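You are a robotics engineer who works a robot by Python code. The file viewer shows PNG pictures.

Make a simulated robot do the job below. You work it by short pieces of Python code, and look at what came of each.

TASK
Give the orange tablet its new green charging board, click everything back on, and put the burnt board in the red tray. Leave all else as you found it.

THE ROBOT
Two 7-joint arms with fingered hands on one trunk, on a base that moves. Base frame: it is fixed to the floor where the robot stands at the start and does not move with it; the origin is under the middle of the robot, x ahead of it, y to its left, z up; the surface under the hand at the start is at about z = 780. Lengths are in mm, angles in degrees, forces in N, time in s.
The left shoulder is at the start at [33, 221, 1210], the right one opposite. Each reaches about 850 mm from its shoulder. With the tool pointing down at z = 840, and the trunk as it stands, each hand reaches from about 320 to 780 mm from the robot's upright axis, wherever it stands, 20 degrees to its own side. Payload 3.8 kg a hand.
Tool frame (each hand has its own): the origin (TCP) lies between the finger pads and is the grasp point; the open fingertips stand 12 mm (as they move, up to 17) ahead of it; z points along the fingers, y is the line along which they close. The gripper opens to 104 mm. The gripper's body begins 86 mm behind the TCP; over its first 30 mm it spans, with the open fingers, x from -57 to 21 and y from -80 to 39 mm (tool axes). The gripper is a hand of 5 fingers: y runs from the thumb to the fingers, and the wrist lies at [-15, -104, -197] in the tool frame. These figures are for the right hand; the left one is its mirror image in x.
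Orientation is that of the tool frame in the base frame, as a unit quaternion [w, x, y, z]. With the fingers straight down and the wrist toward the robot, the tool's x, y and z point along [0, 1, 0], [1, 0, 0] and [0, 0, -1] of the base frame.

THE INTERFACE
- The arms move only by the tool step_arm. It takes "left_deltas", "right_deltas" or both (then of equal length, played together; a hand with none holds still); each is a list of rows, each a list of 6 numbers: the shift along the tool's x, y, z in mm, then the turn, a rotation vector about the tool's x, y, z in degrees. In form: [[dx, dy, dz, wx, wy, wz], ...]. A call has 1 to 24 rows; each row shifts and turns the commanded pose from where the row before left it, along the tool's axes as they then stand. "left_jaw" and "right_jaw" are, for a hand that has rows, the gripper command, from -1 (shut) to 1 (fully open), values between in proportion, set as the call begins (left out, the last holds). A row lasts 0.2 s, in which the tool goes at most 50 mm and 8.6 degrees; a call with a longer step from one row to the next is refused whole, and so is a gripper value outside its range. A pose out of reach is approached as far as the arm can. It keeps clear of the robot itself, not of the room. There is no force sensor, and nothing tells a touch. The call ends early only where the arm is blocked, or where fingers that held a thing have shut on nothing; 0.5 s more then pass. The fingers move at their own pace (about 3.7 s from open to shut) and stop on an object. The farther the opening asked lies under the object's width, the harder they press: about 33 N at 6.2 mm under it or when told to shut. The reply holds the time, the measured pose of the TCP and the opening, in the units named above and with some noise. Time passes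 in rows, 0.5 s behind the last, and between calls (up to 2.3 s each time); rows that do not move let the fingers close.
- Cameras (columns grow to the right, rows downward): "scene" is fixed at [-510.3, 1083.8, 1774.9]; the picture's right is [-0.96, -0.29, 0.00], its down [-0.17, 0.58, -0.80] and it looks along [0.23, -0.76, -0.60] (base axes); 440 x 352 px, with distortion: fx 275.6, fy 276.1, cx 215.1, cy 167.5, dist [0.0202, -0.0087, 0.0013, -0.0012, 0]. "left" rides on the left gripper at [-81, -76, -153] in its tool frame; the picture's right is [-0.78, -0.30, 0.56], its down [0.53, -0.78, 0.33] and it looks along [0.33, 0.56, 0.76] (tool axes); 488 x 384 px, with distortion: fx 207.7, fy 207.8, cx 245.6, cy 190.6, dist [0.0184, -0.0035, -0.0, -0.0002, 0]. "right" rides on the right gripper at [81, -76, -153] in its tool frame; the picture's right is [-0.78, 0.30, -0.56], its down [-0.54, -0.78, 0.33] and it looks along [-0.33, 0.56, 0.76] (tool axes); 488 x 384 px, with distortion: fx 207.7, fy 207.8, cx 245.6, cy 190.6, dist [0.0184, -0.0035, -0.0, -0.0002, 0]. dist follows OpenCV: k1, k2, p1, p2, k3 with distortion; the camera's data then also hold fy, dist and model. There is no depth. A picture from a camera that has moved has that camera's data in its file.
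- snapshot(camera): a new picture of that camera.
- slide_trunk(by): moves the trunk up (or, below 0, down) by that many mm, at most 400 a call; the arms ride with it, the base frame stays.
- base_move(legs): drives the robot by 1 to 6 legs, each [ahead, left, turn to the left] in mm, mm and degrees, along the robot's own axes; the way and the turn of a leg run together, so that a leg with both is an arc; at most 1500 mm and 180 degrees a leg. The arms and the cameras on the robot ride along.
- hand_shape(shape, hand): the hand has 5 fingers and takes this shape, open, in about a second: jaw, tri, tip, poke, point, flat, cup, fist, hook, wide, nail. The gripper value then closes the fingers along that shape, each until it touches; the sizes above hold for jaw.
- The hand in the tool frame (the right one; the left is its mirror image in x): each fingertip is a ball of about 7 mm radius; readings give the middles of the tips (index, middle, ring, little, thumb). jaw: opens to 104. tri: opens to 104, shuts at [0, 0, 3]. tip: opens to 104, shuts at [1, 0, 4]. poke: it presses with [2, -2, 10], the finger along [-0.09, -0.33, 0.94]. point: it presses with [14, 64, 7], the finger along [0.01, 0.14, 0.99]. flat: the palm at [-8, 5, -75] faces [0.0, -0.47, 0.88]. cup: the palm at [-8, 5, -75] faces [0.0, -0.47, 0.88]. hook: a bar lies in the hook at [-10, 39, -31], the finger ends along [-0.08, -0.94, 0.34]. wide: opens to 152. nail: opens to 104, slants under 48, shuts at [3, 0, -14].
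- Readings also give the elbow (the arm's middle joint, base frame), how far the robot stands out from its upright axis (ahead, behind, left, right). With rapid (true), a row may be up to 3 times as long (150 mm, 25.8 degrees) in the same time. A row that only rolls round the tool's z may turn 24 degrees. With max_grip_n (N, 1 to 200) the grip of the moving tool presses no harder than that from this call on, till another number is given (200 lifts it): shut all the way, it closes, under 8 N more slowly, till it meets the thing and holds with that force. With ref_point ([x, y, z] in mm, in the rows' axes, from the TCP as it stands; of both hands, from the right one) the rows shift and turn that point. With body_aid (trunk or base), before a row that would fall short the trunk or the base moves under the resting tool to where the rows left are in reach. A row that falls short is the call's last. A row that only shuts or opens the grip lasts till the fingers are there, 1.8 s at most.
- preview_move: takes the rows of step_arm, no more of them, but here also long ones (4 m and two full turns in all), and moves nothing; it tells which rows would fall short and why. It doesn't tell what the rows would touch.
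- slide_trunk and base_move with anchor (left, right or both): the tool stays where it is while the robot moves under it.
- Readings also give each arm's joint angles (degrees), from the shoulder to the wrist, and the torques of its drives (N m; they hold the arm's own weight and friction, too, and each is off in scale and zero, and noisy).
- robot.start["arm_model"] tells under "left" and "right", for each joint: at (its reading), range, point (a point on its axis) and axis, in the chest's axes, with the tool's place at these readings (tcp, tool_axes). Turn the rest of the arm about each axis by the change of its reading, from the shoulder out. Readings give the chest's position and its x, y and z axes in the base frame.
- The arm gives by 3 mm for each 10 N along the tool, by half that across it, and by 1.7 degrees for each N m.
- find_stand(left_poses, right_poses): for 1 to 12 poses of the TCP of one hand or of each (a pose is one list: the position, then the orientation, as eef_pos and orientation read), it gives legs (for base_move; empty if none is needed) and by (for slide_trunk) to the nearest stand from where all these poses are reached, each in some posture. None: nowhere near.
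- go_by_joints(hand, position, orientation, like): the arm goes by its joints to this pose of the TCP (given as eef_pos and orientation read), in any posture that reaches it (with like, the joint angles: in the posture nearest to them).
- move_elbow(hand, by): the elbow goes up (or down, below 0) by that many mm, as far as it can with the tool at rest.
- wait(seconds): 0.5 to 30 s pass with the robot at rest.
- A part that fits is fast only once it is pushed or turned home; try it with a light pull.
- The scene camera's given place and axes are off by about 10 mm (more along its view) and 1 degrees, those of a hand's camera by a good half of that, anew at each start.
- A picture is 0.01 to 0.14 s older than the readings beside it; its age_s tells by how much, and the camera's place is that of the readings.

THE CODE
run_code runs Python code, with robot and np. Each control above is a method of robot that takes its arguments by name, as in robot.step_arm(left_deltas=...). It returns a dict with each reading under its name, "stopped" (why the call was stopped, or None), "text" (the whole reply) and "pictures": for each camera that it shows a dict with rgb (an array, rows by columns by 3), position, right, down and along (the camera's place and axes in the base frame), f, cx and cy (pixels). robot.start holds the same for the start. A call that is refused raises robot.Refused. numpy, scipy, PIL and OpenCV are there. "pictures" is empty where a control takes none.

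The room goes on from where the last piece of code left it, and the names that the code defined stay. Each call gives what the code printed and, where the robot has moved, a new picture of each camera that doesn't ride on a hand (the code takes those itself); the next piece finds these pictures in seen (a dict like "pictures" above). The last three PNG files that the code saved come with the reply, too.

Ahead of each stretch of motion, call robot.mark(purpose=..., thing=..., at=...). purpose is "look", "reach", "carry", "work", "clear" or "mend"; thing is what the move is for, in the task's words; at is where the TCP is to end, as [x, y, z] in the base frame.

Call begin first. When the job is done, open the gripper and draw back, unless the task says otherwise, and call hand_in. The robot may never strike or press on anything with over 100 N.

Request:
begin()

```text
The code runs in /workdir/runs/start0.
time: 0.0
left_eef_pos: [413.3, 118.7, 1007.3]
left_orientation: [0.0, 0.707, 0.707, 0.0]
left_finger_gap: 104.0
left_shape: jaw
left_fingertips: [[-6.2, 58.5, 2.9], [11.3, 59.2, 3.0], [28.2, 59.7, 0.1], [43.1, 57.1, -19.0], [-0.3, -59.5, 2.0]]
left_joint angles: [20.6, 2.3, -18.9, 135.8, -5.1, -115.2, 16.3]
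left_joint torques: [9.45, -1.33, 0.18, 5.32, -0.22, 0.78, -0.04]
left_elbow: [142.8, 219.4, 935.2]
right_eef_pos: [447.4, -260.3, 1017.2]
right_orientation: [-0.001, 0.707, 0.707, 0.0]
right_finger_gap: 103.6
right_shape: jaw
right_fingertips: [[6.2, 58.1, 3.0], [-11.5, 58.5, 4.5], [-28.3, 58.8, -0.7], [-43.0, 56.6, -19.4], [0.1, -59.2, 2.2]]
right_joint angles: [27.4, 62.2, -15.1, 130.5, 50.0, -86.9, 41.9]
right_joint torques: [9.18, 6.94, 9.01, 1.65, -0.32, 0.58, -0.03]
right_elbow: [116.7, -477.9, 1088.6]
trunk travel left (down, up): [-285.0, 172.0]
robot x, y, heading: [-2.5, -3.6, -0.1]
stands out: [524.0, 316.0, 295.0, 555.0]
chest position: [-7.4, -0.7, 1212.4]
chest axes: [[0.9969, 0.0, -0.0791], [0.0, 1.0, 0.0001], [0.0791, -0.0001, 0.9969]]
at 0 s; pictures: scene
```

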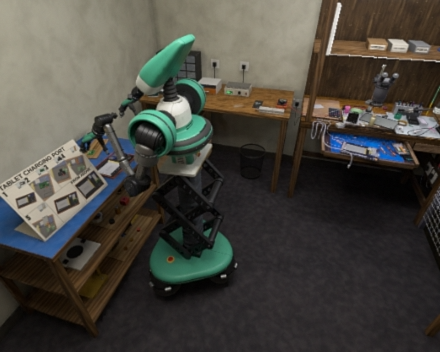

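```python
from PIL import Image
import cv2
print(robot.start.keys())
def save(p,name,s=2):
    im=Image.fromarray(p['rgb']); im=im.resize((int(im.width*s),int(im.height*s)),Image.LANCZOS); im.save(name)
P={}
for c in ['scene','left','right']:
    r=robot.snapshot(camera=c); P[c]=r['pictures'][c]
    print({k:v for k,v in P[c].items() if k!='rgb'})
    save(P[c],c+'.png',3 if c=='scene' else 2.5)
print(robot.start['arm_model'])
```

```text
dict_keys(['stopped', 'text', 'time', 'left_eef_pos', 'left_orientation', 'left_finger_gap', 'left_shape', 'left_fingertips', 'left_joint angles', 'left_joint torques', 'left_elbow', 'right_eef_pos', 'right_orientation', 'right_finger_gap', 'right_shape', 'right_fingertips', 'right_joint angles', 'right_joint torques', 'right_elbow', 'trunk travel left (down, up)', 'robot x, y, heading', 'stands out', 'chest position', 'chest axes', 'pictures', 'arm_model'])
{'position': array([-510.3, 1083.8, 1774.9]), 'right': array([-0.9576, -0.2882,  0.    ]), 'down': array([-0.1736,  0.5767, -0.7983]), 'along': array([ 0.2301, -0.7644, -0.6022]), 'f': 275.6, 'cx': 215.1, 'cy': 167.5, 'fy': 276.1, 'dist': array([ 0.0202, -0.0087,  0.0013, -0.0012,  0.    ]), 'model': 'radial', 'age_s': 0.12}
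{'position': array([ 338.1,   37.4, 1159.8]), 'right': array([-0.2971, -0.7754, -0.5572]), 'down': array([-0.7771,  0.5354, -0.3307]), 'along': array([ 0.5547,  0.3347, -0.7617]), 'f': 207.7, 'cx': 245.6, 'cy': 190.6, 'fy': 207.8, 'dist': array([ 0.0184, -0.0035, -0.    , -0.0002,  0.    ]), 'model': 'radial', 'age_s': 0.127}
{'position': array([ 369.6, -178.6, 1171.8]), 'right': array([ 0.2962, -0.7754,  0.5577]), 'down': array([-0.7771, -0.5351, -0.3314]), 'along': array([ 0.5553, -0.3352, -0.7611]), 'f': 207.7, 'cx': 245.6, 'cy': 190.6, 'fy': 207.8, 'dist': array([ 0.0184, -0.0035, -0.    , -0.0002,  0.    ]), 'model': 'radial', 'age_s': 0.121}
{'left': {'at': [20.61, 2.29, -18.87, 135.78, -5.09, -115.17, 16.31], 'range': [[-66.0, 170.0], [-23.0, 147.0], [-147.0, 147.0], [2.0, 144.0], [-164.0, 164.0], [-115.0, 115.0], [-172.0, 172.0]], 'point': [[39.8, 152.2, 0.2], [39.8, 221.2, 0.2], [70.6, 224.7, -81.7], [168.9, 223.3, -263.4], [233.7, 190.6, -182.0], [315.9, 134.0, 17.4], [352.4, 134.0, -23.8]], 'axis': [[0.0, -1.0, 0.0001], [0.936, 0.0, 0.3521], [-0.3518, -0.0398, 0.9352], [-0.2894, -0.9455, -0.1491], [-0.3687, 0.2538, -0.8942], [-0.2099, -0.9599, -0.1859], [-0.6628, -0.0001, 0.7488]], 'slides': [False, False, False, False, False, False, False], 'tcp': [435.5, 119.0, -171.0], 'tool_axes': [[-0.0003, 1.0, -0.0002], [0.9969, 0.0004, 0.0787], [0.0787, -0.0002, -0.9969]]}, 'right': {'at': [27.4, 62.18, -15.13, 130.55, 49.95, -86.87, 41.93], 'range': [[-66.0, 170.0], [-23.0, 147.0], [-147.0, 147.0], [2.0, 144.0], [-164.0, 164.0], [-115.0, 115.0], [-172.0, 172.0]], 'point': [[39.8, -152.0, 0.3], [39.8, -221.0, 0.3], [58.6, -298.5, -36.0], [131.0, -475.7, -113.6], [216.5, -423.2, -71.0], [348.6, -274.3, 29.7], [385.1, -274.3, -11.5]], 'axis': [[0.0, -1.0, 0.0001], [-0.8877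, 0.0, -0.4604], [0.2149, -0.8844, -0.4143], [-0.1613, -0.4505, 0.8781], [0.5923, 0.6675, 0.4513], [0.5005, -0.7437, 0.4431], [0.6628, -0.0001, -0.7488]], 'slides': [False, False, False, False, False, False, False], 'tcp': [468.3, -259.3, -158.8], 'tool_axes': [[-0.0002, 1.0, -0.0004], [0.9969, 0.0002, 0.0787], [0.0787, -0.0003, -0.9969]]}}
at 0 s; pictures: scene.png, left.png, right.png
```

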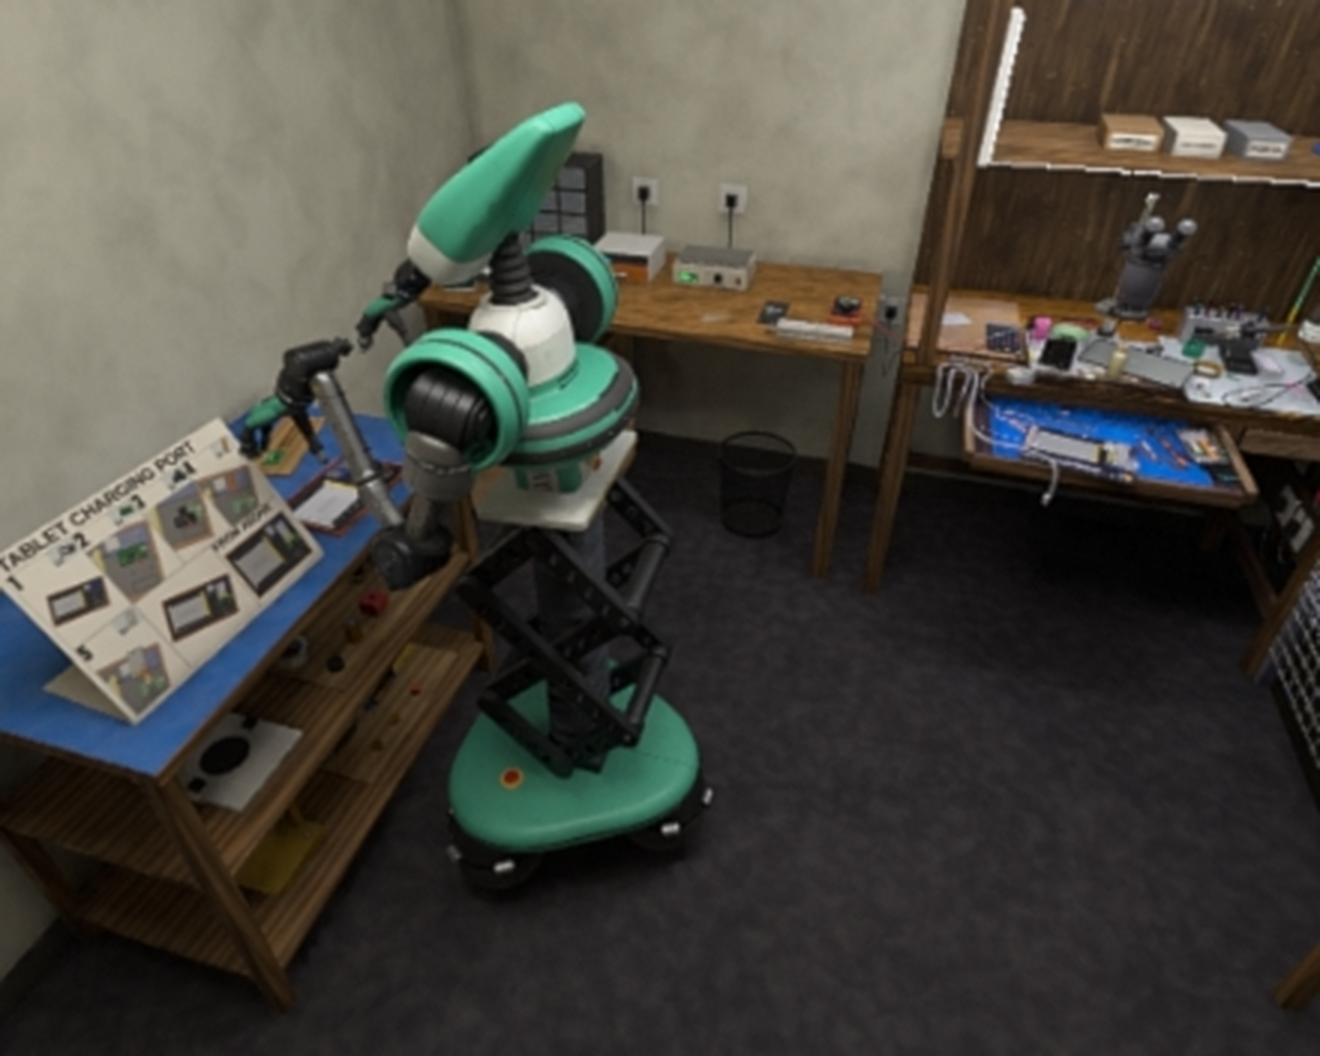

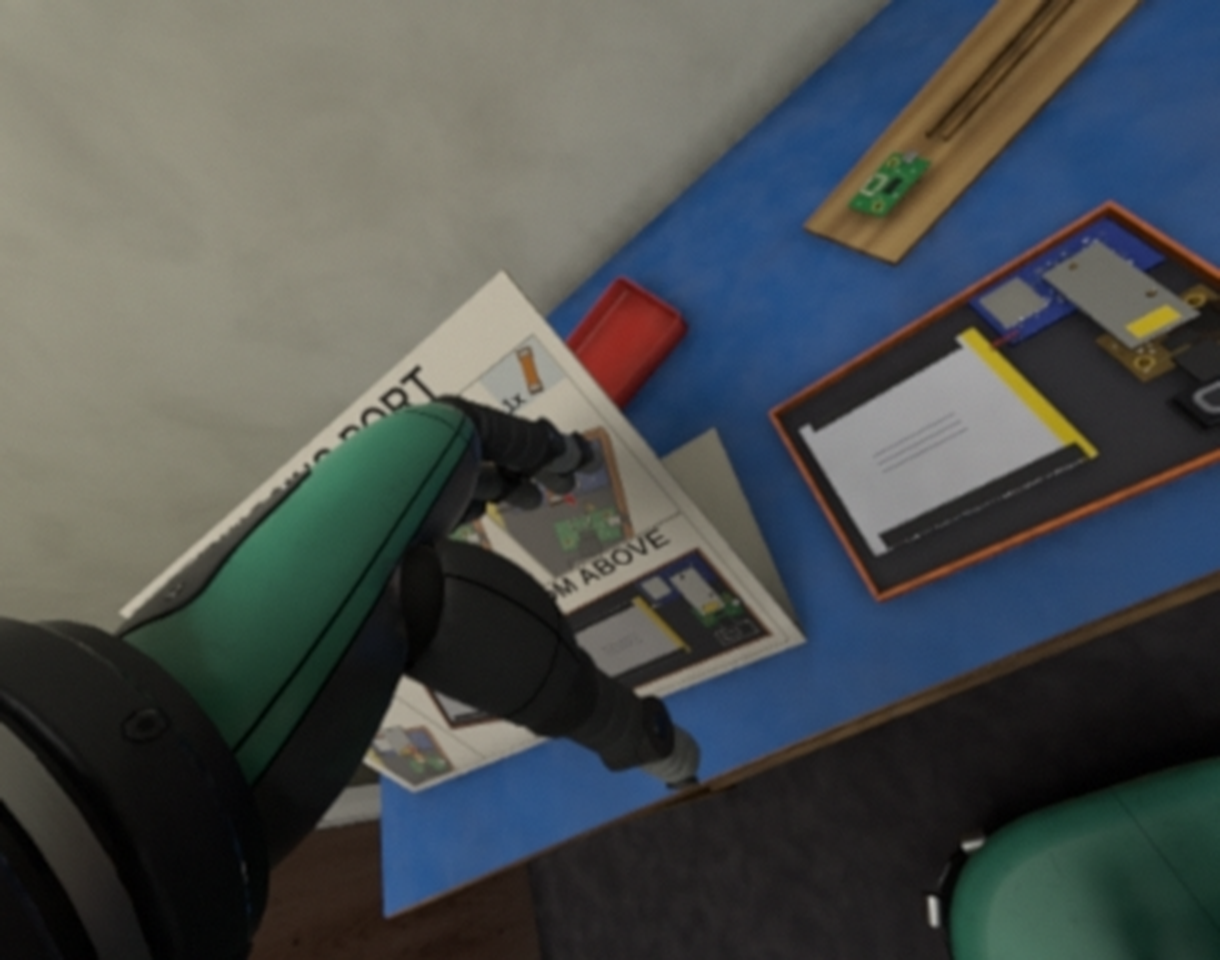

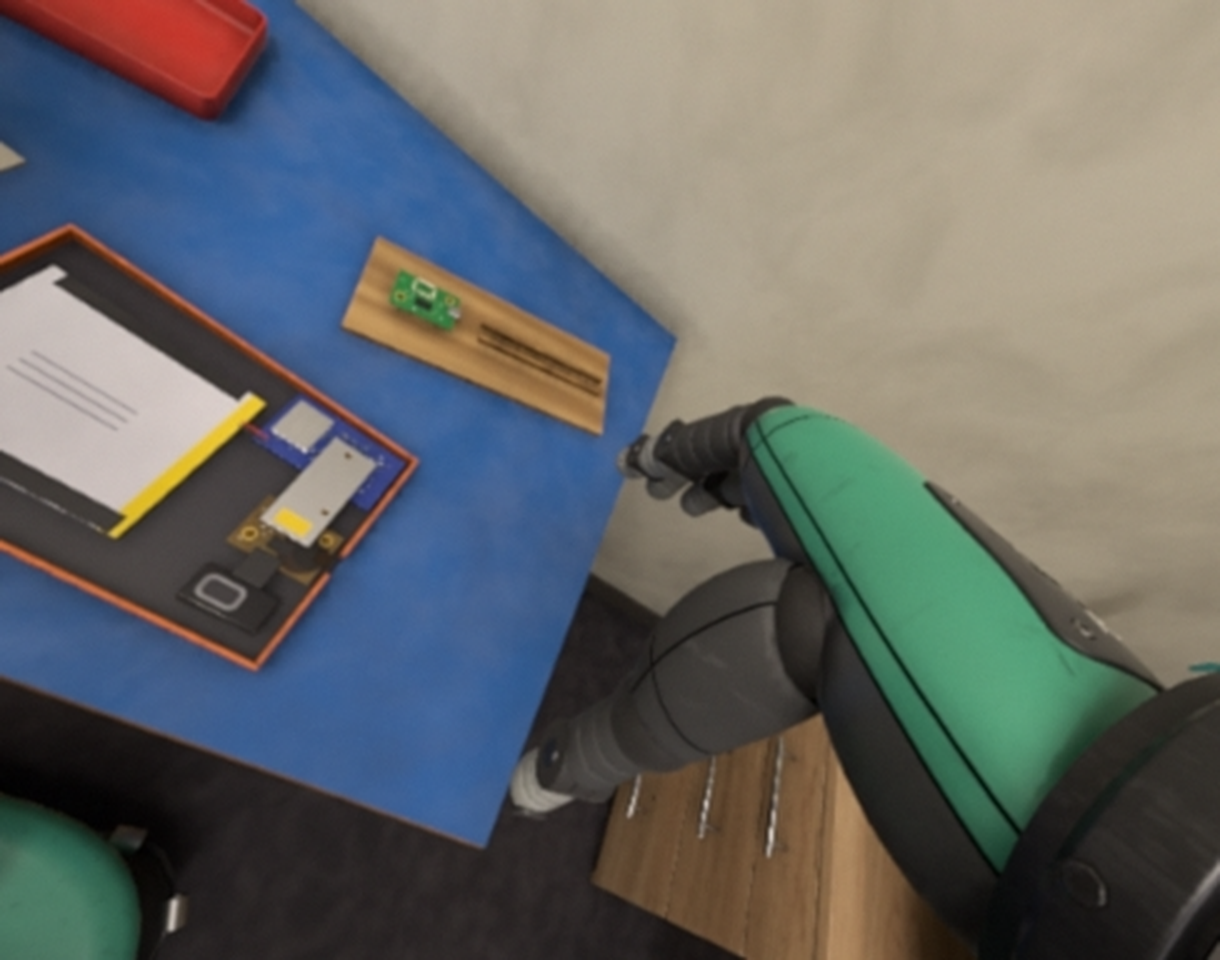

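```python
def snap(c,n=6):
    ims=[];ps=[]
    for i in range(n):
        p=robot.snapshot(camera=c)['pictures'][c]; ims.append(p['rgb'].astype(float)); ps.append(p)
    p=dict(ps[-1]); p['rgb']=np.clip(np.mean(ims,0)+.5,0,255).astype(np.uint8)
    for k in ['position','right','down','along']: p[k]=np.mean([q[k] for q in ps],0)
    return p
def K(p): return np.array([[p['f'],0,p['cx']],[0,p['fy'],p['cy']],[0,0,1.]])
def Rc(p): return np.array([p['right'],p['down'],p['along']])
def proj(p,X):
    X=np.atleast_2d(np.array(X,float)); Y=(X-p['position'])@Rc(p).T
    uv,_=cv2.projectPoints(Y.reshape(-1,1,3),np.zeros(3),np.zeros(3),K(p),np.array(p['dist'],float)); return uv.reshape(-1,2)
def ray(p,u,v):
    xy=cv2.undistortPoints(np.array([[[u,v]]],float),K(p),np.array(p['dist'],float)).ravel()
    d=Rc(p).T@np.array([xy[0],xy[1],1]); return d/np.linalg.norm(d)
def onz(p,u,v,z):
    d=ray(p,u,v); return p['position']+d*(z-p['position'][2])/d[2]
def tri(obs):
    A=np.zeros((3,3));b=np.zeros(3);L=[]
    for p,u,v in obs:
        d=ray(p,u,v);M=np.eye(3)-np.outer(d,d);A+=M;b+=M@p['position'];L.append((M,p['position']))
    X=np.linalg.solve(A,b); return X,[round(float(np.linalg.norm(M@(X-o))),2) for M,o in L]
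def crop(p,box,name,s=8,grid=False):
    x0,y0,x1,y1=[int(b) for b in box]
    a=p['rgb'][y0:y1,x0:x1]; im=cv2.resize(a,None,fx=s,fy=s,interpolation=cv2.INTER_CUBIC)
    if grid:
        im=im.copy()
        for x in range((x0+9)//10*10,x1,10):
            X=int((x-x0+.5)*s); cv2.line(im,(X,0),(X,8),(255,255,0),1); cv2.putText(im,str(x),(X-12,20),0,.4,(255,255,0),1)
        for y in range((y0+9)//10*10,y1,10):
            Y=int((y-y0+.5)*s); cv2.line(im,(0,Y),(8,Y),(255,255,0),1); cv2.putText(im,str(y),(10,Y+4),0,.4,(255,255,0),1)
    Image.fromarray(im).save(name)
def ortho(p,xr,yr,z,name=None,s=5,tick=10):
    # picture: up=+x, left=+y
    H=int((xr[1]-xr[0])*s);W=int((yr[1]-yr[0])*s)
    xs=xr[1]-np.arange(H)/s; ys=yr[1]-np.arange(W)/s
    X=np.stack([np.repeat(xs,W),np.tile(ys,H),np.full(H*W,z)],1)
    Y=(X-p['position'])@Rc(p).T; x=Y[:,0]/Y[:,2];y=Y[:,1]/Y[:,2];r2=x*x+y*y
    k1,k2,p1,p2,k3=p['dist']; f=1+k1*r2+k2*r2*r2
    u=(x*f+2*p1*x*y+p2*(r2+2*x*x))*p['f']+p['cx']; v=(y*f+p1*(r2+2*y*y)+2*p2*x*y)*p['fy']+p['cy']
    im=cv2.remap(p['rgb'],u.reshape(H,W).astype(np.float32),v.reshape(H,W).astype(np.float32),cv2.INTER_CUBIC)
    if tick:
        for xx in range(int(np.ceil(xr[0]/tick)*tick),int(xr[1]),tick):
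            Yp=int(round((xr[1]-xx)*s)); cv2.line(im,(0,Yp),(8,Yp),(255,255,0),1); cv2.putText(im,str(xx),(10,Yp+4),0,.4,(255,255,0),1)
        for yy in range(int(np.ceil(yr[0]/tick)*tick),int(yr[1]),tick):
            Xp=int(round((yr[1]-yy)*s)); cv2.line(im,(Xp,0),(Xp,8),(255,255,0),1); cv2.putText(im,str(yy),(Xp-16,20),0,.4,(255,255,0),1)
    if name: Image.fromarray(im).save(name)
    return im
P0={c:snap(c,10) for c in ['scene','left','right']}
crop(P0['scene'],(0,125,150,250),'a.png',9)
crop(P0['left'],(130,100,330,325),'b.png',6)
crop(P0['right'],(50,85,255,280),'c.png',6,True)
```

```text
at 0 s; pictures: a.png, b.png, c.png
```

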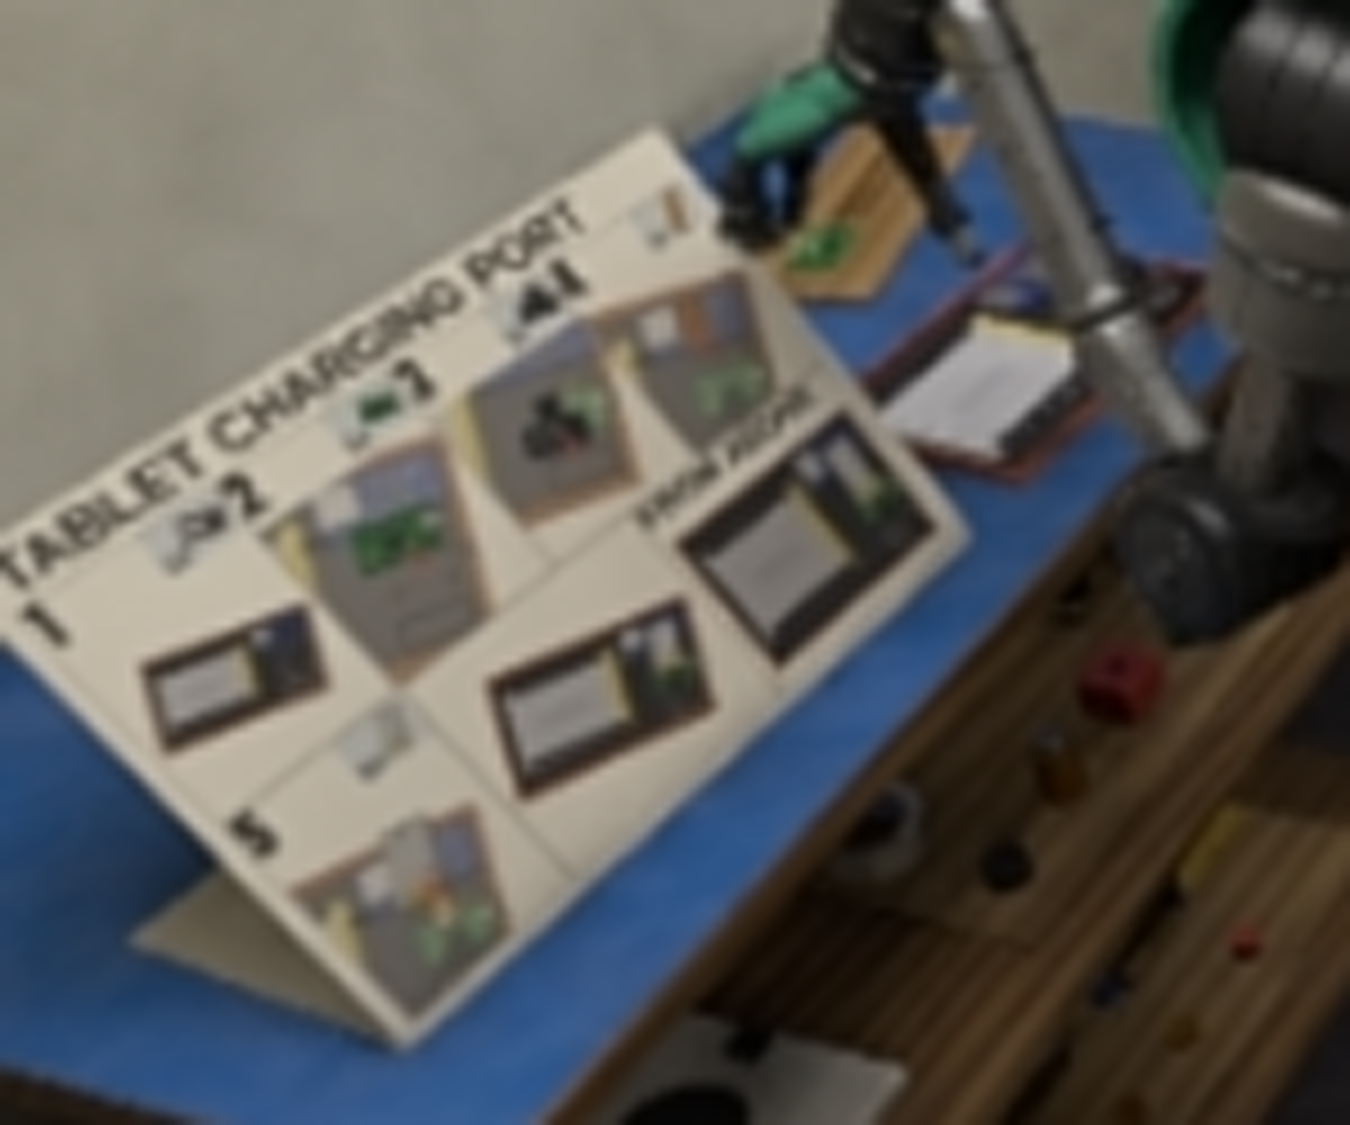

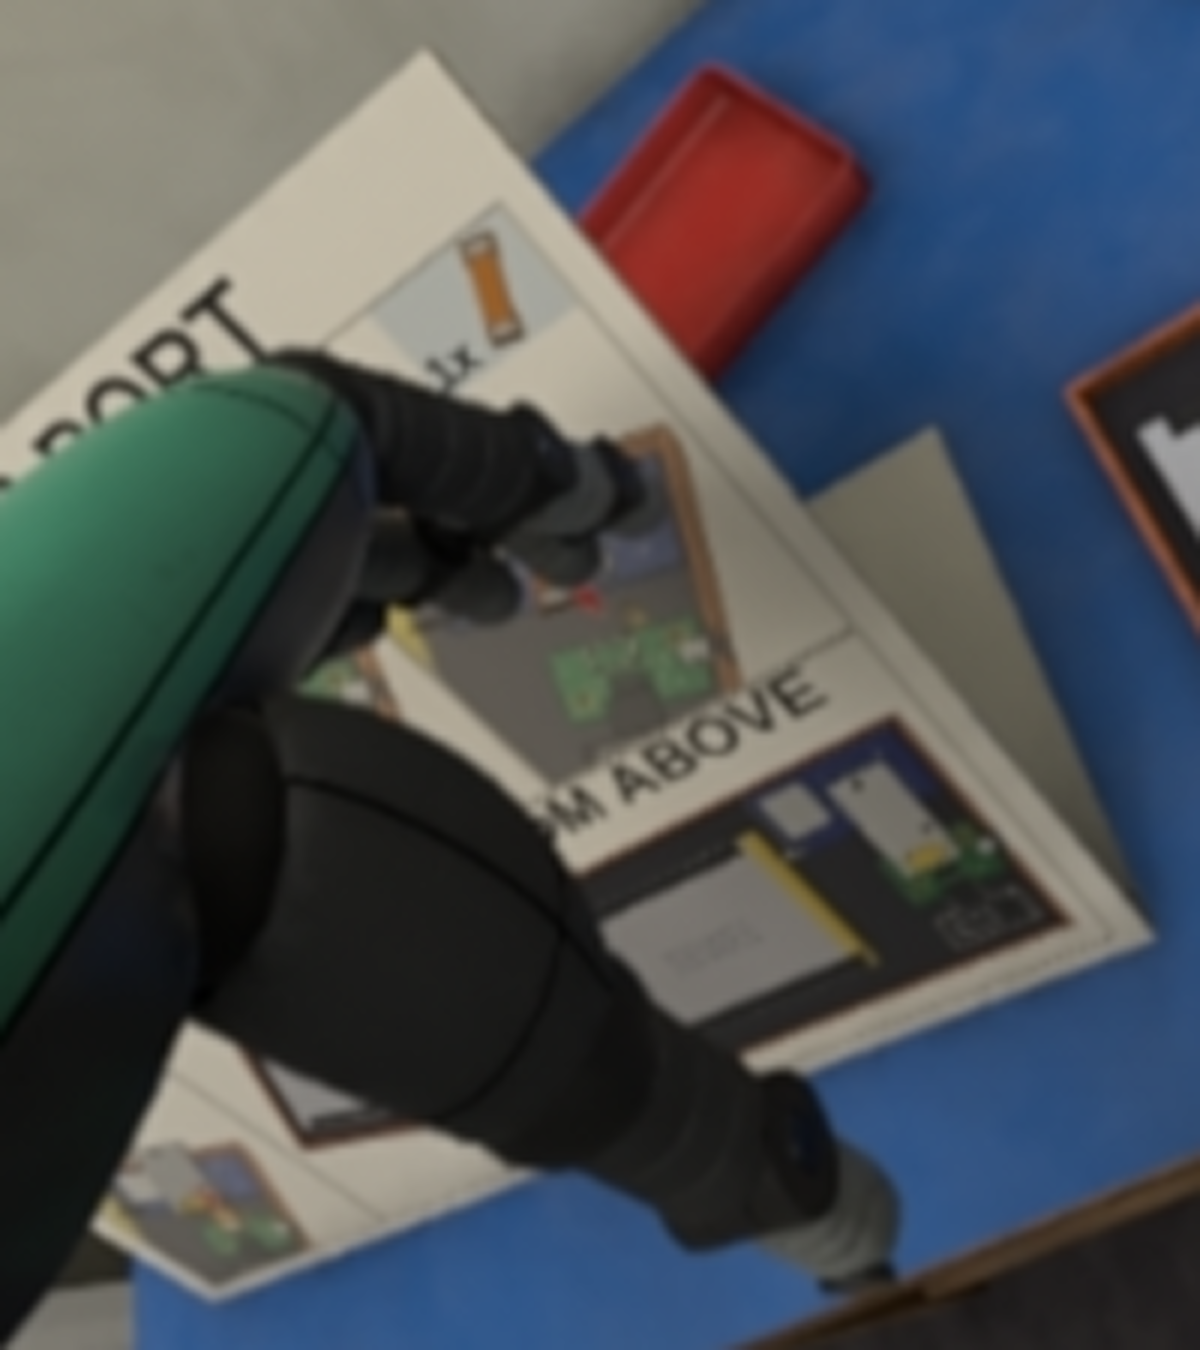

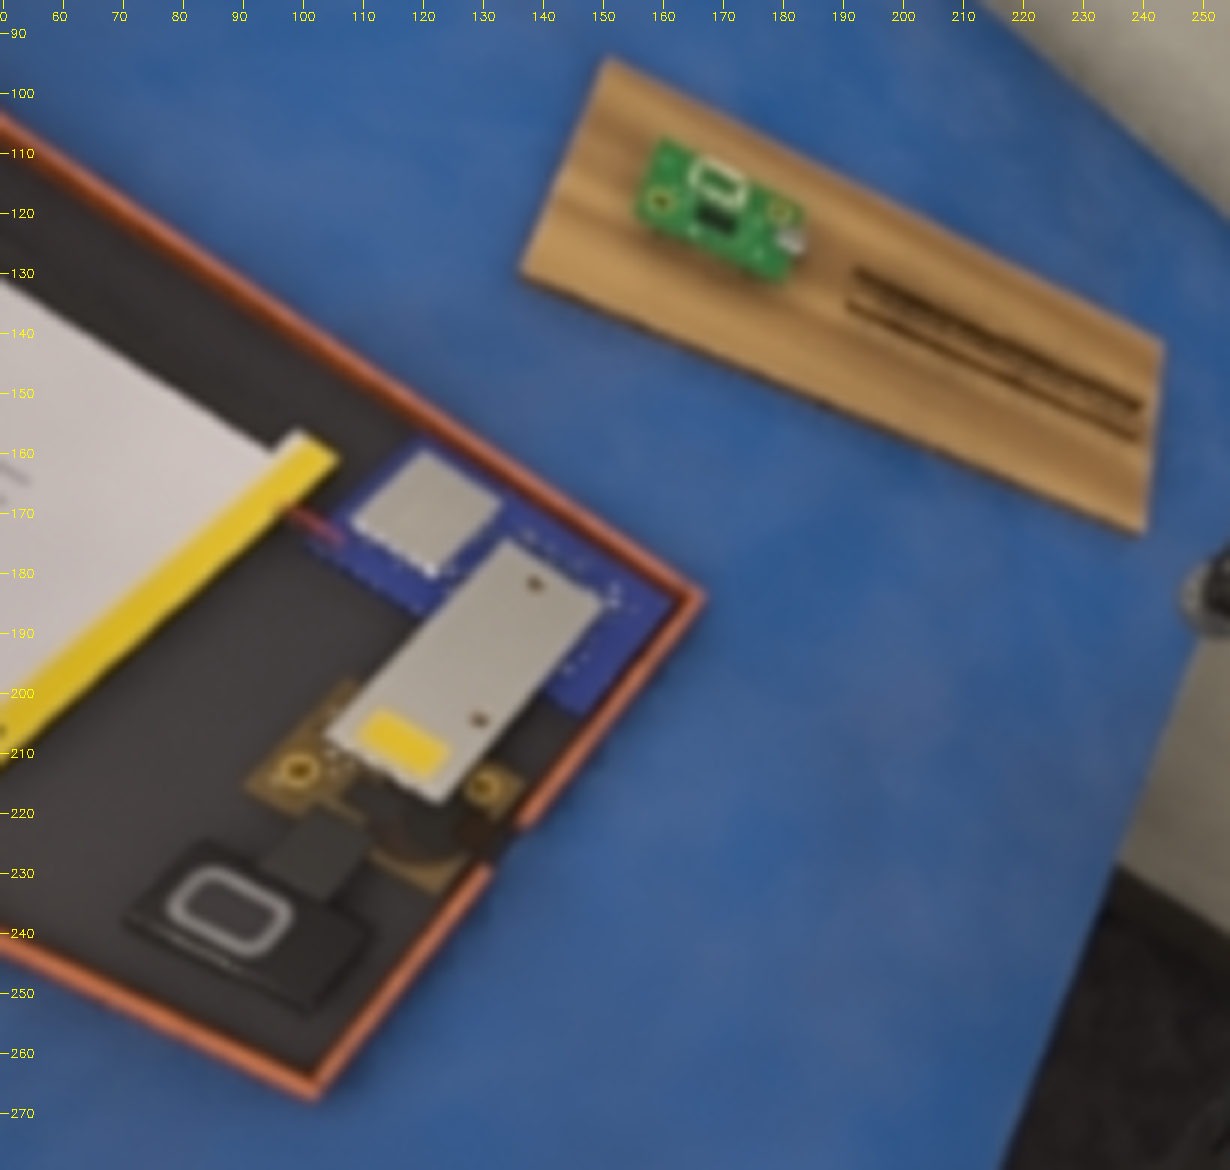

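```python
pl,pr=P0['left'],P0['right']
for nm,a,b in [('tab far right',(1111/2.5,203/2.5),(166.5,184)),('tab far left',(770/2.5,414/2.5),(73/2.5,227/2.5)),('strip near left',(896/2.5,263/2.5),(136.2,129.5)),('strip far left',(806/2.5,227/2.5),(151,94)),('plate hole1',(1073/2.5,266/2.5),(138.7,181.7)),('hole2',(1151/2.5,294/2.5),(129.5,204.5))]:
    print(nm,*tri([(pl,a[0]-.5,a[1]-.5),(pr,*b)]))
a=ortho(pl,(330,800),(-400,350),780,'a.png',1.7,50)
b=ortho(pr,(330,800),(-400,350),780,'b.png',1.7,50)
crop(pl,(320,40,488,190),'c.png',7,True)
```

```text
tab far right [ 560.82933176 -187.35194092  787.37892197] [4.14, 4.14]
tab far left [572.12639366  53.33347559 788.73159992] [0.75, 0.75]
strip near left [627.44951547 -85.55704015 782.04535456] [1.8, 1.8]
strip far left [724.25371731 -59.29223604 780.07764837] [0.39, 0.39]
plate hole1 [ 535.06233402 -146.42272263  791.05967702] [4.16, 4.16]
hole2 [ 492.10310381 -156.72613391  791.86272105] [4.56, 4.56]
at 0 s; pictures: a.png, b.png, c.png
```

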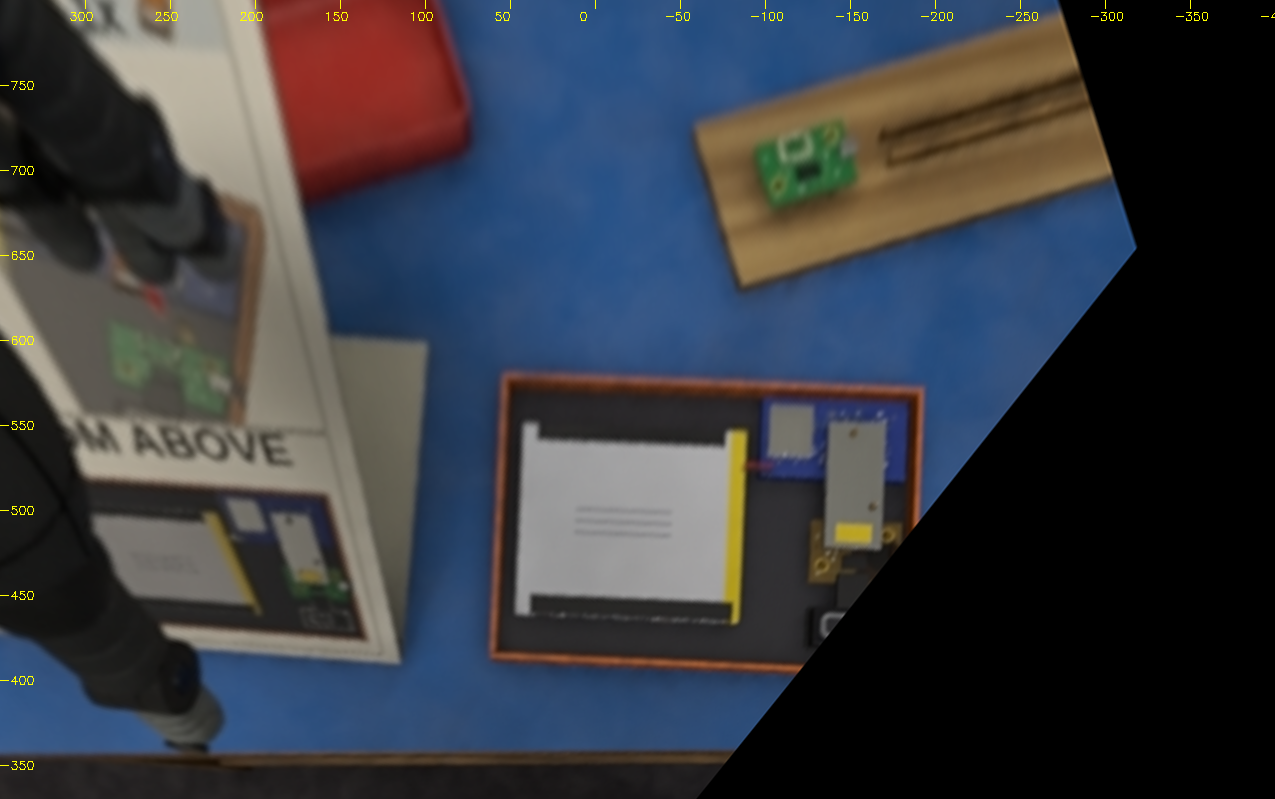

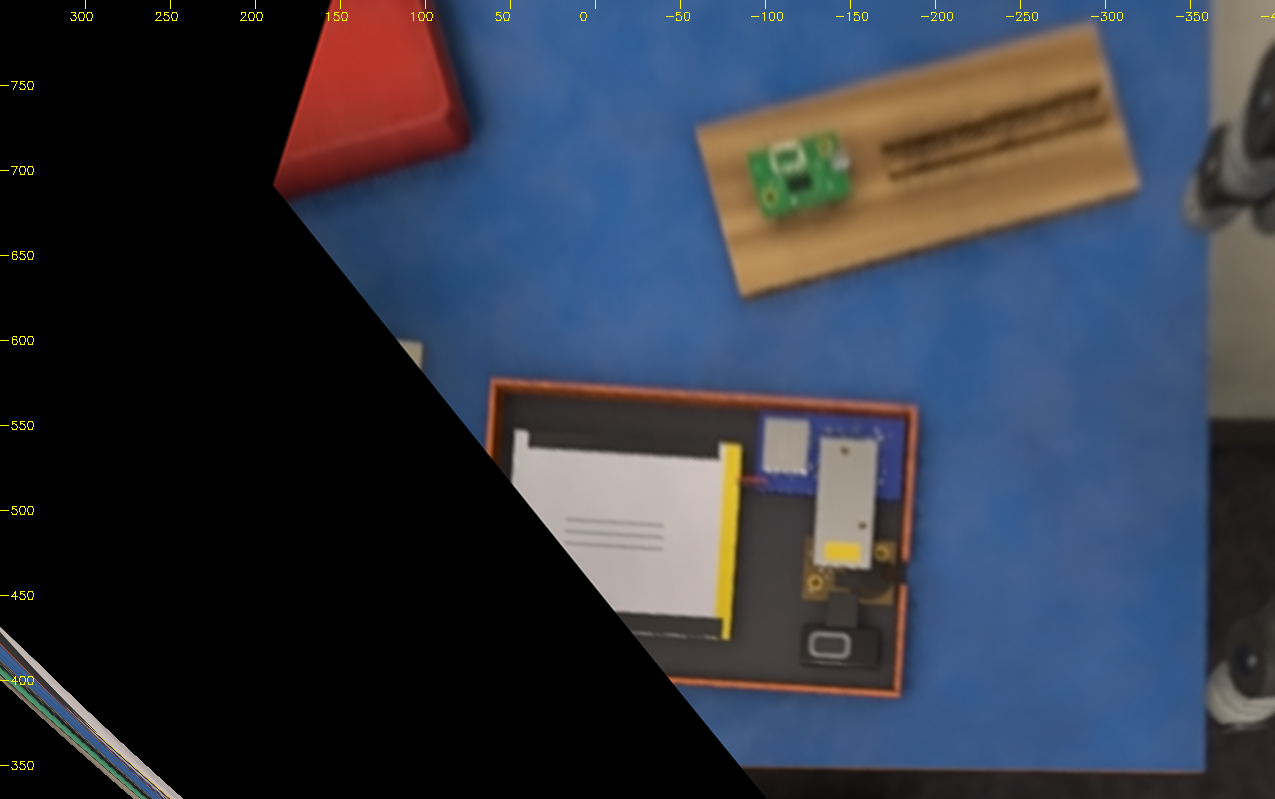

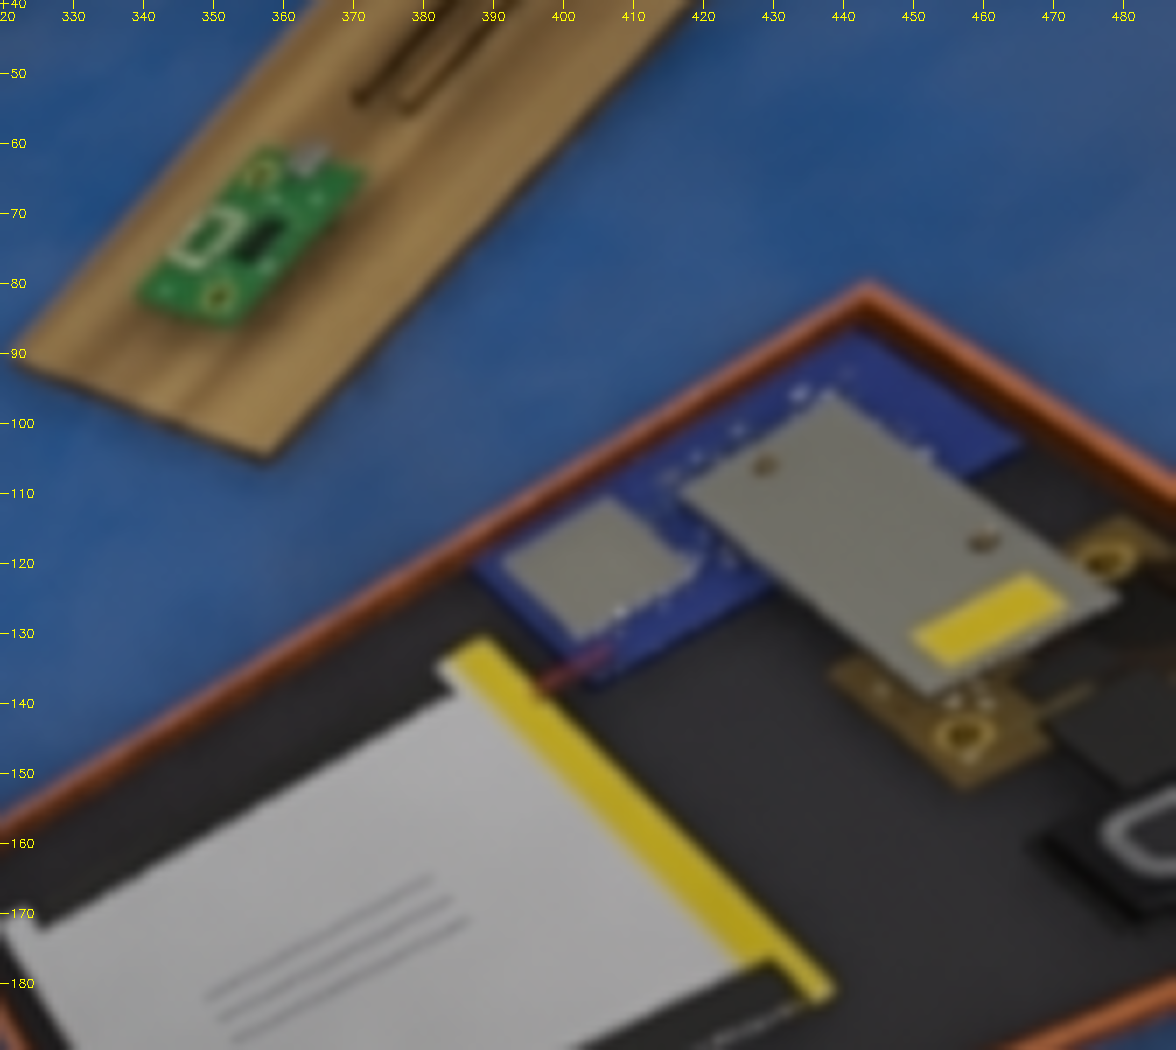

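```python
from scipy.spatial.transform import Rotation as Rot, Slerp
ps=P0['scene']
C=[]
for a,b in [((502,271),(72.8,139.2)),((805,640),(108,184.4)),((415,792),(45,241.9))]:
    X,e=tri([(pl,a[0]/2.5-.5,a[1]/2.5-.5),(ps,b[0]-.5,b[1]-.5)]);C.append(X);print(X,e)
src=np.float32([(121,612),(502,271),(805,640),(415,792)])/2.5-.5
H=cv2.getPerspectiveTransform(src,np.float32([(20,20),(1220,20),(1220,870),(20,870)]))
Image.fromarray(cv2.warpPerspective(pl['rgb'],H,(1240,890),flags=cv2.INTER_CUBIC)).save('a.png')
TL=C[0]+C[2]-C[1]
src=np.float32([proj(ps,TL)[0],(72.3,138.7),(107.5,183.9),(44.5,241.4)])
H=cv2.getPerspectiveTransform(src,np.float32([(20,20),(1220,20),(1220,870),(20,870)]))
Image.fromarray(cv2.warpPerspective(ps['rgb'],H,(1240,890),flags=cv2.INTER_CUBIC)).save('b.png')
def q2R(q): return Rot.from_quat([q[1],q[2],q[3],q[0]]).as_matrix()
def R2q(R):
    q=Rot.from_matrix(R).as_quat(); return [float(q[3]),float(q[0]),float(q[1]),float(q[2])]
R0=np.array([[0,1,0],[1,0,0],[0,0,-1.]])
def Rz(a): return Rot.from_euler('z',a,degrees=True).as_matrix()
def down(yaw): return Rz(yaw)@R0
def row(p0,Ra,p1,Rb): return [float(v) for v in list(Ra.T@(np.array(p1)-p0))+list(Rot.from_matrix(Ra.T@Rb).as_rotvec(degrees=True))]
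st=robot.start
CMD={h:[np.array(st[h+'_eef_pos'],float),q2R(st[h+'_orientation'])] for h in ['left','right']}
for yaw in [87,-93,0]:
    p0,Ra=CMD['right']; p1=np.array([505,-148,860.]);Rb=down(yaw)
    print(yaw,robot.preview_move(right_deltas=[row(p0,Ra,p1,Rb),row(p1,Rb,p1-[0,0,75],Rb)])['text'])
```

```text
[ 560.7961442   108.68936787 1031.24905566] [5.46, 5.46]
[414.12609246 118.84890679 761.63345913] [0.41, 0.41]
[446.23024515 542.9572093  764.07008694] [1.11, 1.11]
87 every row is in reach
right fingertips at the last pose, as now bent (base frame): [[502.0, -89.0, 782.0], [519.0, -89.0, 781.0], [536.0, -90.0, 785.0], [551.0, -93.0, 804.0], [502.0, -206.0, 784.0]]
-93 every row is in reach
right fingertips at the last pose, as now bent (base frame): [[508.0, -206.0, 783.0], [491.0, -206.0, 782.0], [474.0, -205.0, 786.0], [459.0, -202.0, 805.0], [508.0, -89.0, 783.0]]
0 every row is in reach
right fingertips at the last pose, as now bent (base frame): [[563.0, -141.0, 783.0], [564.0, -158.0, 782.0], [564.0, -175.0, 786.0], [562.0, -190.0, 805.0], [446.0, -147.0, 783.0]]
at 0 s; pictures: scene, a.png, b.png
```

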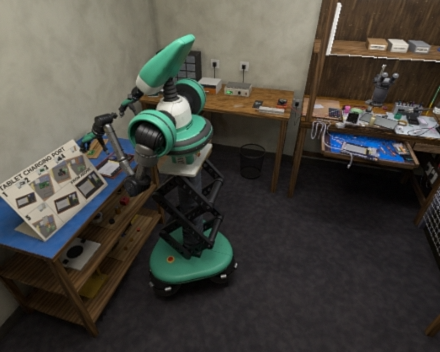

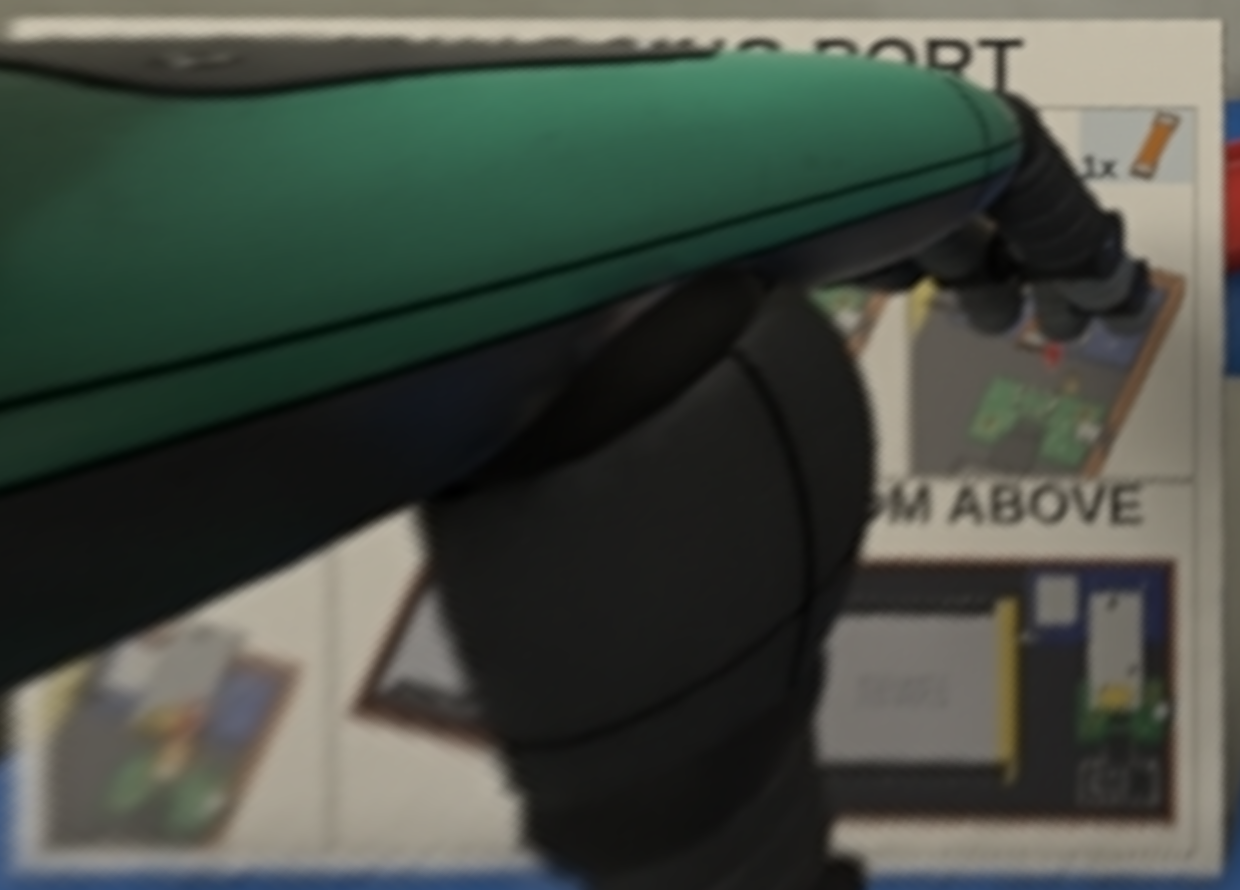

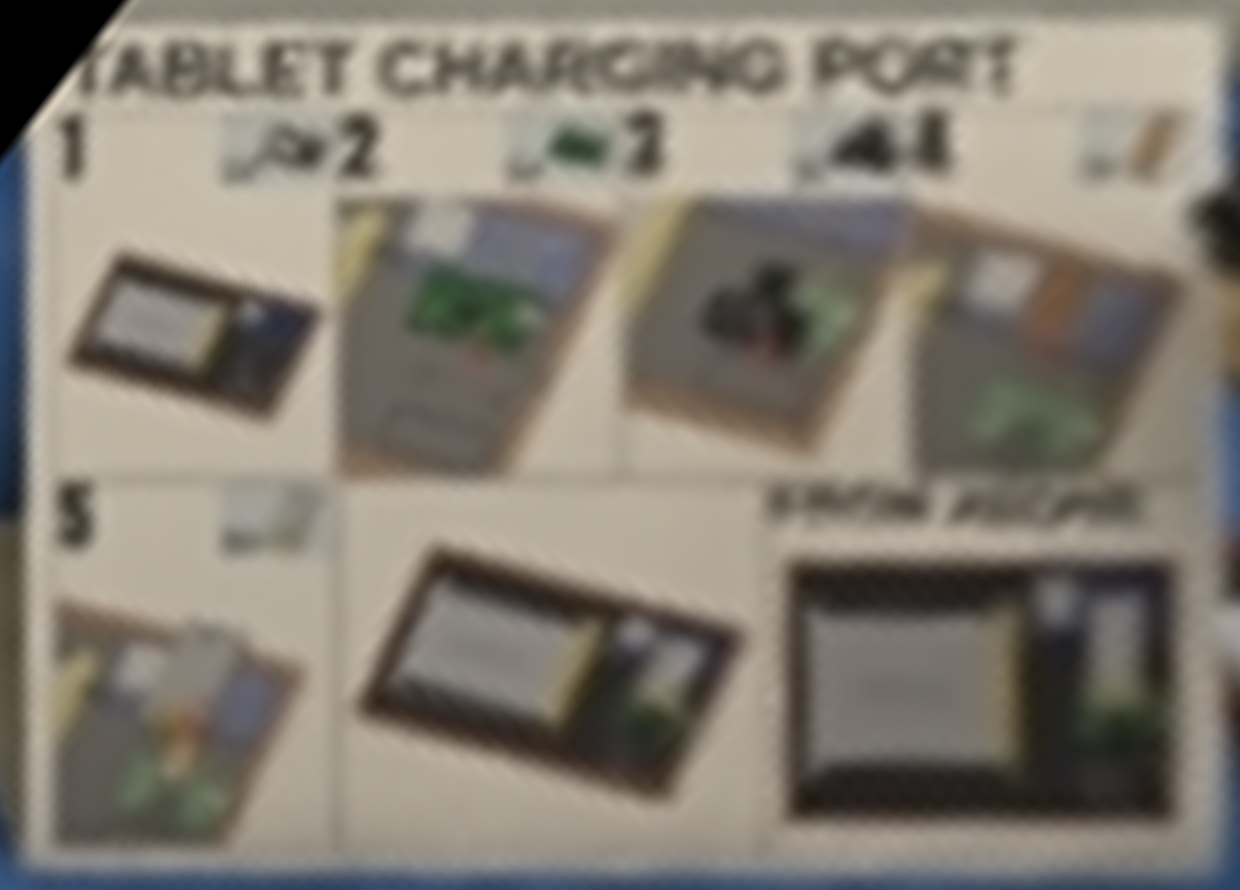

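```python
LOG=[];VIEWS={}
def jawv(g): return float(np.clip(g/52-1,-1,1))
def mkrows(h,way,step=40,astep=8):
    p,R=CMD[h]; rows=[]
    for w in way:
        p1=np.array(w[0],float); R1=R if w[1] is None else w[1]; s=w[2] if len(w)>2 else step
        ang=np.degrees(Rot.from_matrix(R.T@R1).magnitude())
        n=max(1,int(np.ceil(max(np.linalg.norm(p1-p)/s,ang/astep)-1e-6)))
        sl=Slerp([0,1],Rot.from_matrix([R,R1])); pa,Ra=p,R
        for i in range(1,n+1):
            pb=p+(p1-p)*i/n; Rb=sl(i/n).as_matrix(); rows.append(row(pa,Ra,pb,Rb)); pa,Ra=pb,Rb
        p,R=p1,R1
    return rows,[p,R]
def rep(r,h):
    R=q2R(r[h+'_orientation']); e=Rot.from_matrix(R@CMD[h][1].T).as_rotvec(degrees=True)
    print(h,'t',r['time'],'pos',r[h+'_eef_pos'],'err',np.round(np.array(r[h+'_eef_pos'])-CMD[h][0],1),'rot',np.round(e,1),'gap',r[h+'_finger_gap'],'tq',r[h+'_joint torques'],'STOP: '+str(r['stopped']) if r['stopped'] else '')
def go(h,way,gap=None,step=40,astep=8,quiet=False,**kw):
    global last
    rows,end=mkrows(h,way,step,astep)
    a={h+'_deltas':rows}; a.update(kw)
    if gap is not None: a[h+'_jaw']=jawv(gap)
    r=robot.step_arm(**a); CMD[h]=end; last=r; LOG.append({k:v for k,v in r.items() if k!='pictures'})
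    if not quiet or r['stopped']: rep(r,h)
    if r['stopped']: print(r['text'][:600])
    return r
s=robot.snapshot(camera='right'); print(s.keys(), s['text'])
print(np.array([robot.snapshot(camera='right')['pictures']['right']['position'] for i in range(4)]))
def view(name,h='right',n=8):
    p=snap(h,n); p['cmd']=[CMD[h][0].copy(),CMD[h][1].copy()]; p['hand']=h
    p['tcp']=np.array(last[h+'_eef_pos']);p['R']=q2R(last[h+'_orientation']);p['tips']=np.array(last[h+'_fingertips']);VIEWS[name]=p; return p
last=robot.start
view('r0');view('l0','left')
robot.mark(purpose='reach',thing='cover plate of the tablet',at=[505,-148,792])
r=robot.hand_shape(shape='nail',hand='right'); last=r; print(r['text'])
pA=CMD['right'][0].copy(); pB=np.array([505,-148,865.])
go('right',[(pA+(pB-pA)*.4,down(35))],gap=70); save(view('r1'),'a.png',2.5)
go('right',[(pA+(pB-pA)*.75,down(65))],gap=46); save(view('r2'),'b.png',2.5)
go('right',[(pB,down(87))]); save(view('r3'),'c.png',2.5)
print(last['text'])
```

```text
dict_keys(['stopped', 'text', 'taken', 'pictures']) taken
[[ 369.6 -178.6 1171.8]
 [ 369.6 -178.6 1171.8]
 [ 369.6 -178.6 1171.8]
 [ 369.6 -178.6 1171.8]]
time: 0.9
left_eef_pos: [413.3, 118.8, 1007.3]
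left_orientation: [0.0, 0.707, 0.707, 0.0]
left_finger_gap: 104.0
left_shape: jaw
left_fingertips: [[-6.2, 58.5, 2.9], [11.3, 59.2, 3.0], [28.2, 59.7, 0.1], [43.1, 57.1, -19.0], [-0.3, -59.5, 2.0]]
left_joint angles: [20.6, 2.3, -18.9, 135.8, -5.1, -115.2, 16.3]
left_joint torques: [9.56, -1.29, 0.29, 5.43, -0.23, 0.8, -0.03]
left_elbow: [142.8, 219.4, 935.2]
right_eef_pos: [447.3, -260.2, 1017.3]
right_orientation: [-0.001, 0.707, 0.707, 0.0]
right_finger_gap: 103.1
right_shape: nail
right_fingertips: [[0.7, 58.5, 3.1], [-9.3, -3.5, -41.2], [-24.4, -8.5, -50.2], [-37.3, -9.7, -54.9], [0.1, -59.2, 2.2]]
right_joint angles: [27.4, 62.2, -15.1, 130.6, 49.9, -86.9, 42.0]
right_joint torques: [9.8, 6.85, 8.73, 2.03, -0.34, 0.52, -0.02]
right_elbow: [116.7, -477.9, 1088.6]
trunk travel left (down, up): [-285.0, 172.0]
robot x, y, heading: [-2.5, -3.6, -0.1]
stands out: [514.0, 316.0, 295.0, 555.0]
chest position: [-7.5, -0.7, 1212.4]
chest axes: [[0.9969, 0.0, -0.079], [0.0, 1.0, 0.0001], [0.079, -0.0001, 0.9969]]
right t 2.4 pos [470.8, -213.3, 957.7] err [0.4 2.1 1.4] rot [ 0.  0. -0.] gap 70.4 tq [10.25, 6.21, 8.92, 2.73, 0.04, 0.68, -0.07] 
right t 3.8 pos [487.9, -176.7, 903.7] err [-2.7 -0.6  0.7] rot [-0.1  0.1 -0.1] gap 47.0 tq [12.27, 4.64, 9.25, 3.47, 0.54, 0.51, -0.02] 
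right t 5.0 pos [503.9, -148.8, 866.4] err [-1.1 -0.8  1.4] rot [ 0.1 -0.1  0. ] gap 47.0 tq [13.27, 3.1, 8.18, 4.21, 0.63, 0.43, 0.07] 
time: 5.0
left_eef_pos: [413.4, 118.7, 1007.1]
left_orientation: [0.0, 0.707, 0.707, 0.0]
left_finger_gap: 104.0
left_shape: jaw
left_fingertips: [[-6.2, 58.5, 2.9], [11.3, 59.2, 3.0], [28.2, 59.7, 0.1], [43.1, 57.1, -19.0], [-0.3, -59.5, 2.0]]
left_joint angles: [20.6, 2.3, -18.9, 135.7, -5.1, -115.1, 16.3]
left_joint torques: [9.2, -1.91, 0.28, 5.09, -0.2, 0.79, -0.04]
left_elbow: [139.2, 224.5, 939.1]
right_eef_pos: [503.9, -148.8, 866.4]
right_orientation: [0.001, 0.026, 1.0, 0.001]
right_finger_gap: 47.0
right_shape: nail
right_fingertips: [[0.0, 29.4, -14.3], [-8.5, -4.1, -46.4], [-25.2, -7.9, -55.2], [-35.4, -9.2, -61.9], [1.4, -31.2, -13.8]]
right_joint angles: [44.2, 35.5, -38.2, 83.0, 81.3, -80.3, -61.8]
right_joint torques: [13.27, 3.1, 8.18, 4.21, 0.63, 0.43, 0.07]
right_elbow: [206.7, -376.6, 1035.6]
right joints allow a turn about the tool's z of: [150.0, -120.0]
trunk travel left (down, up): [-285.0, 172.0]
robot x, y, heading: [-2.5, -3.6, -0.1]
stands out: [568.0, 316.0, 295.0, 455.0]
chest position: [-7.5, -0.7, 1212.4]
chest axes: [[0.9969, 0.0, -0.079], [0.0, 1.0, 0.0001], [0.079, -0.0001, 0.9969]]
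at 5 s; pictures: scene, a.png, b.png, c.png
```

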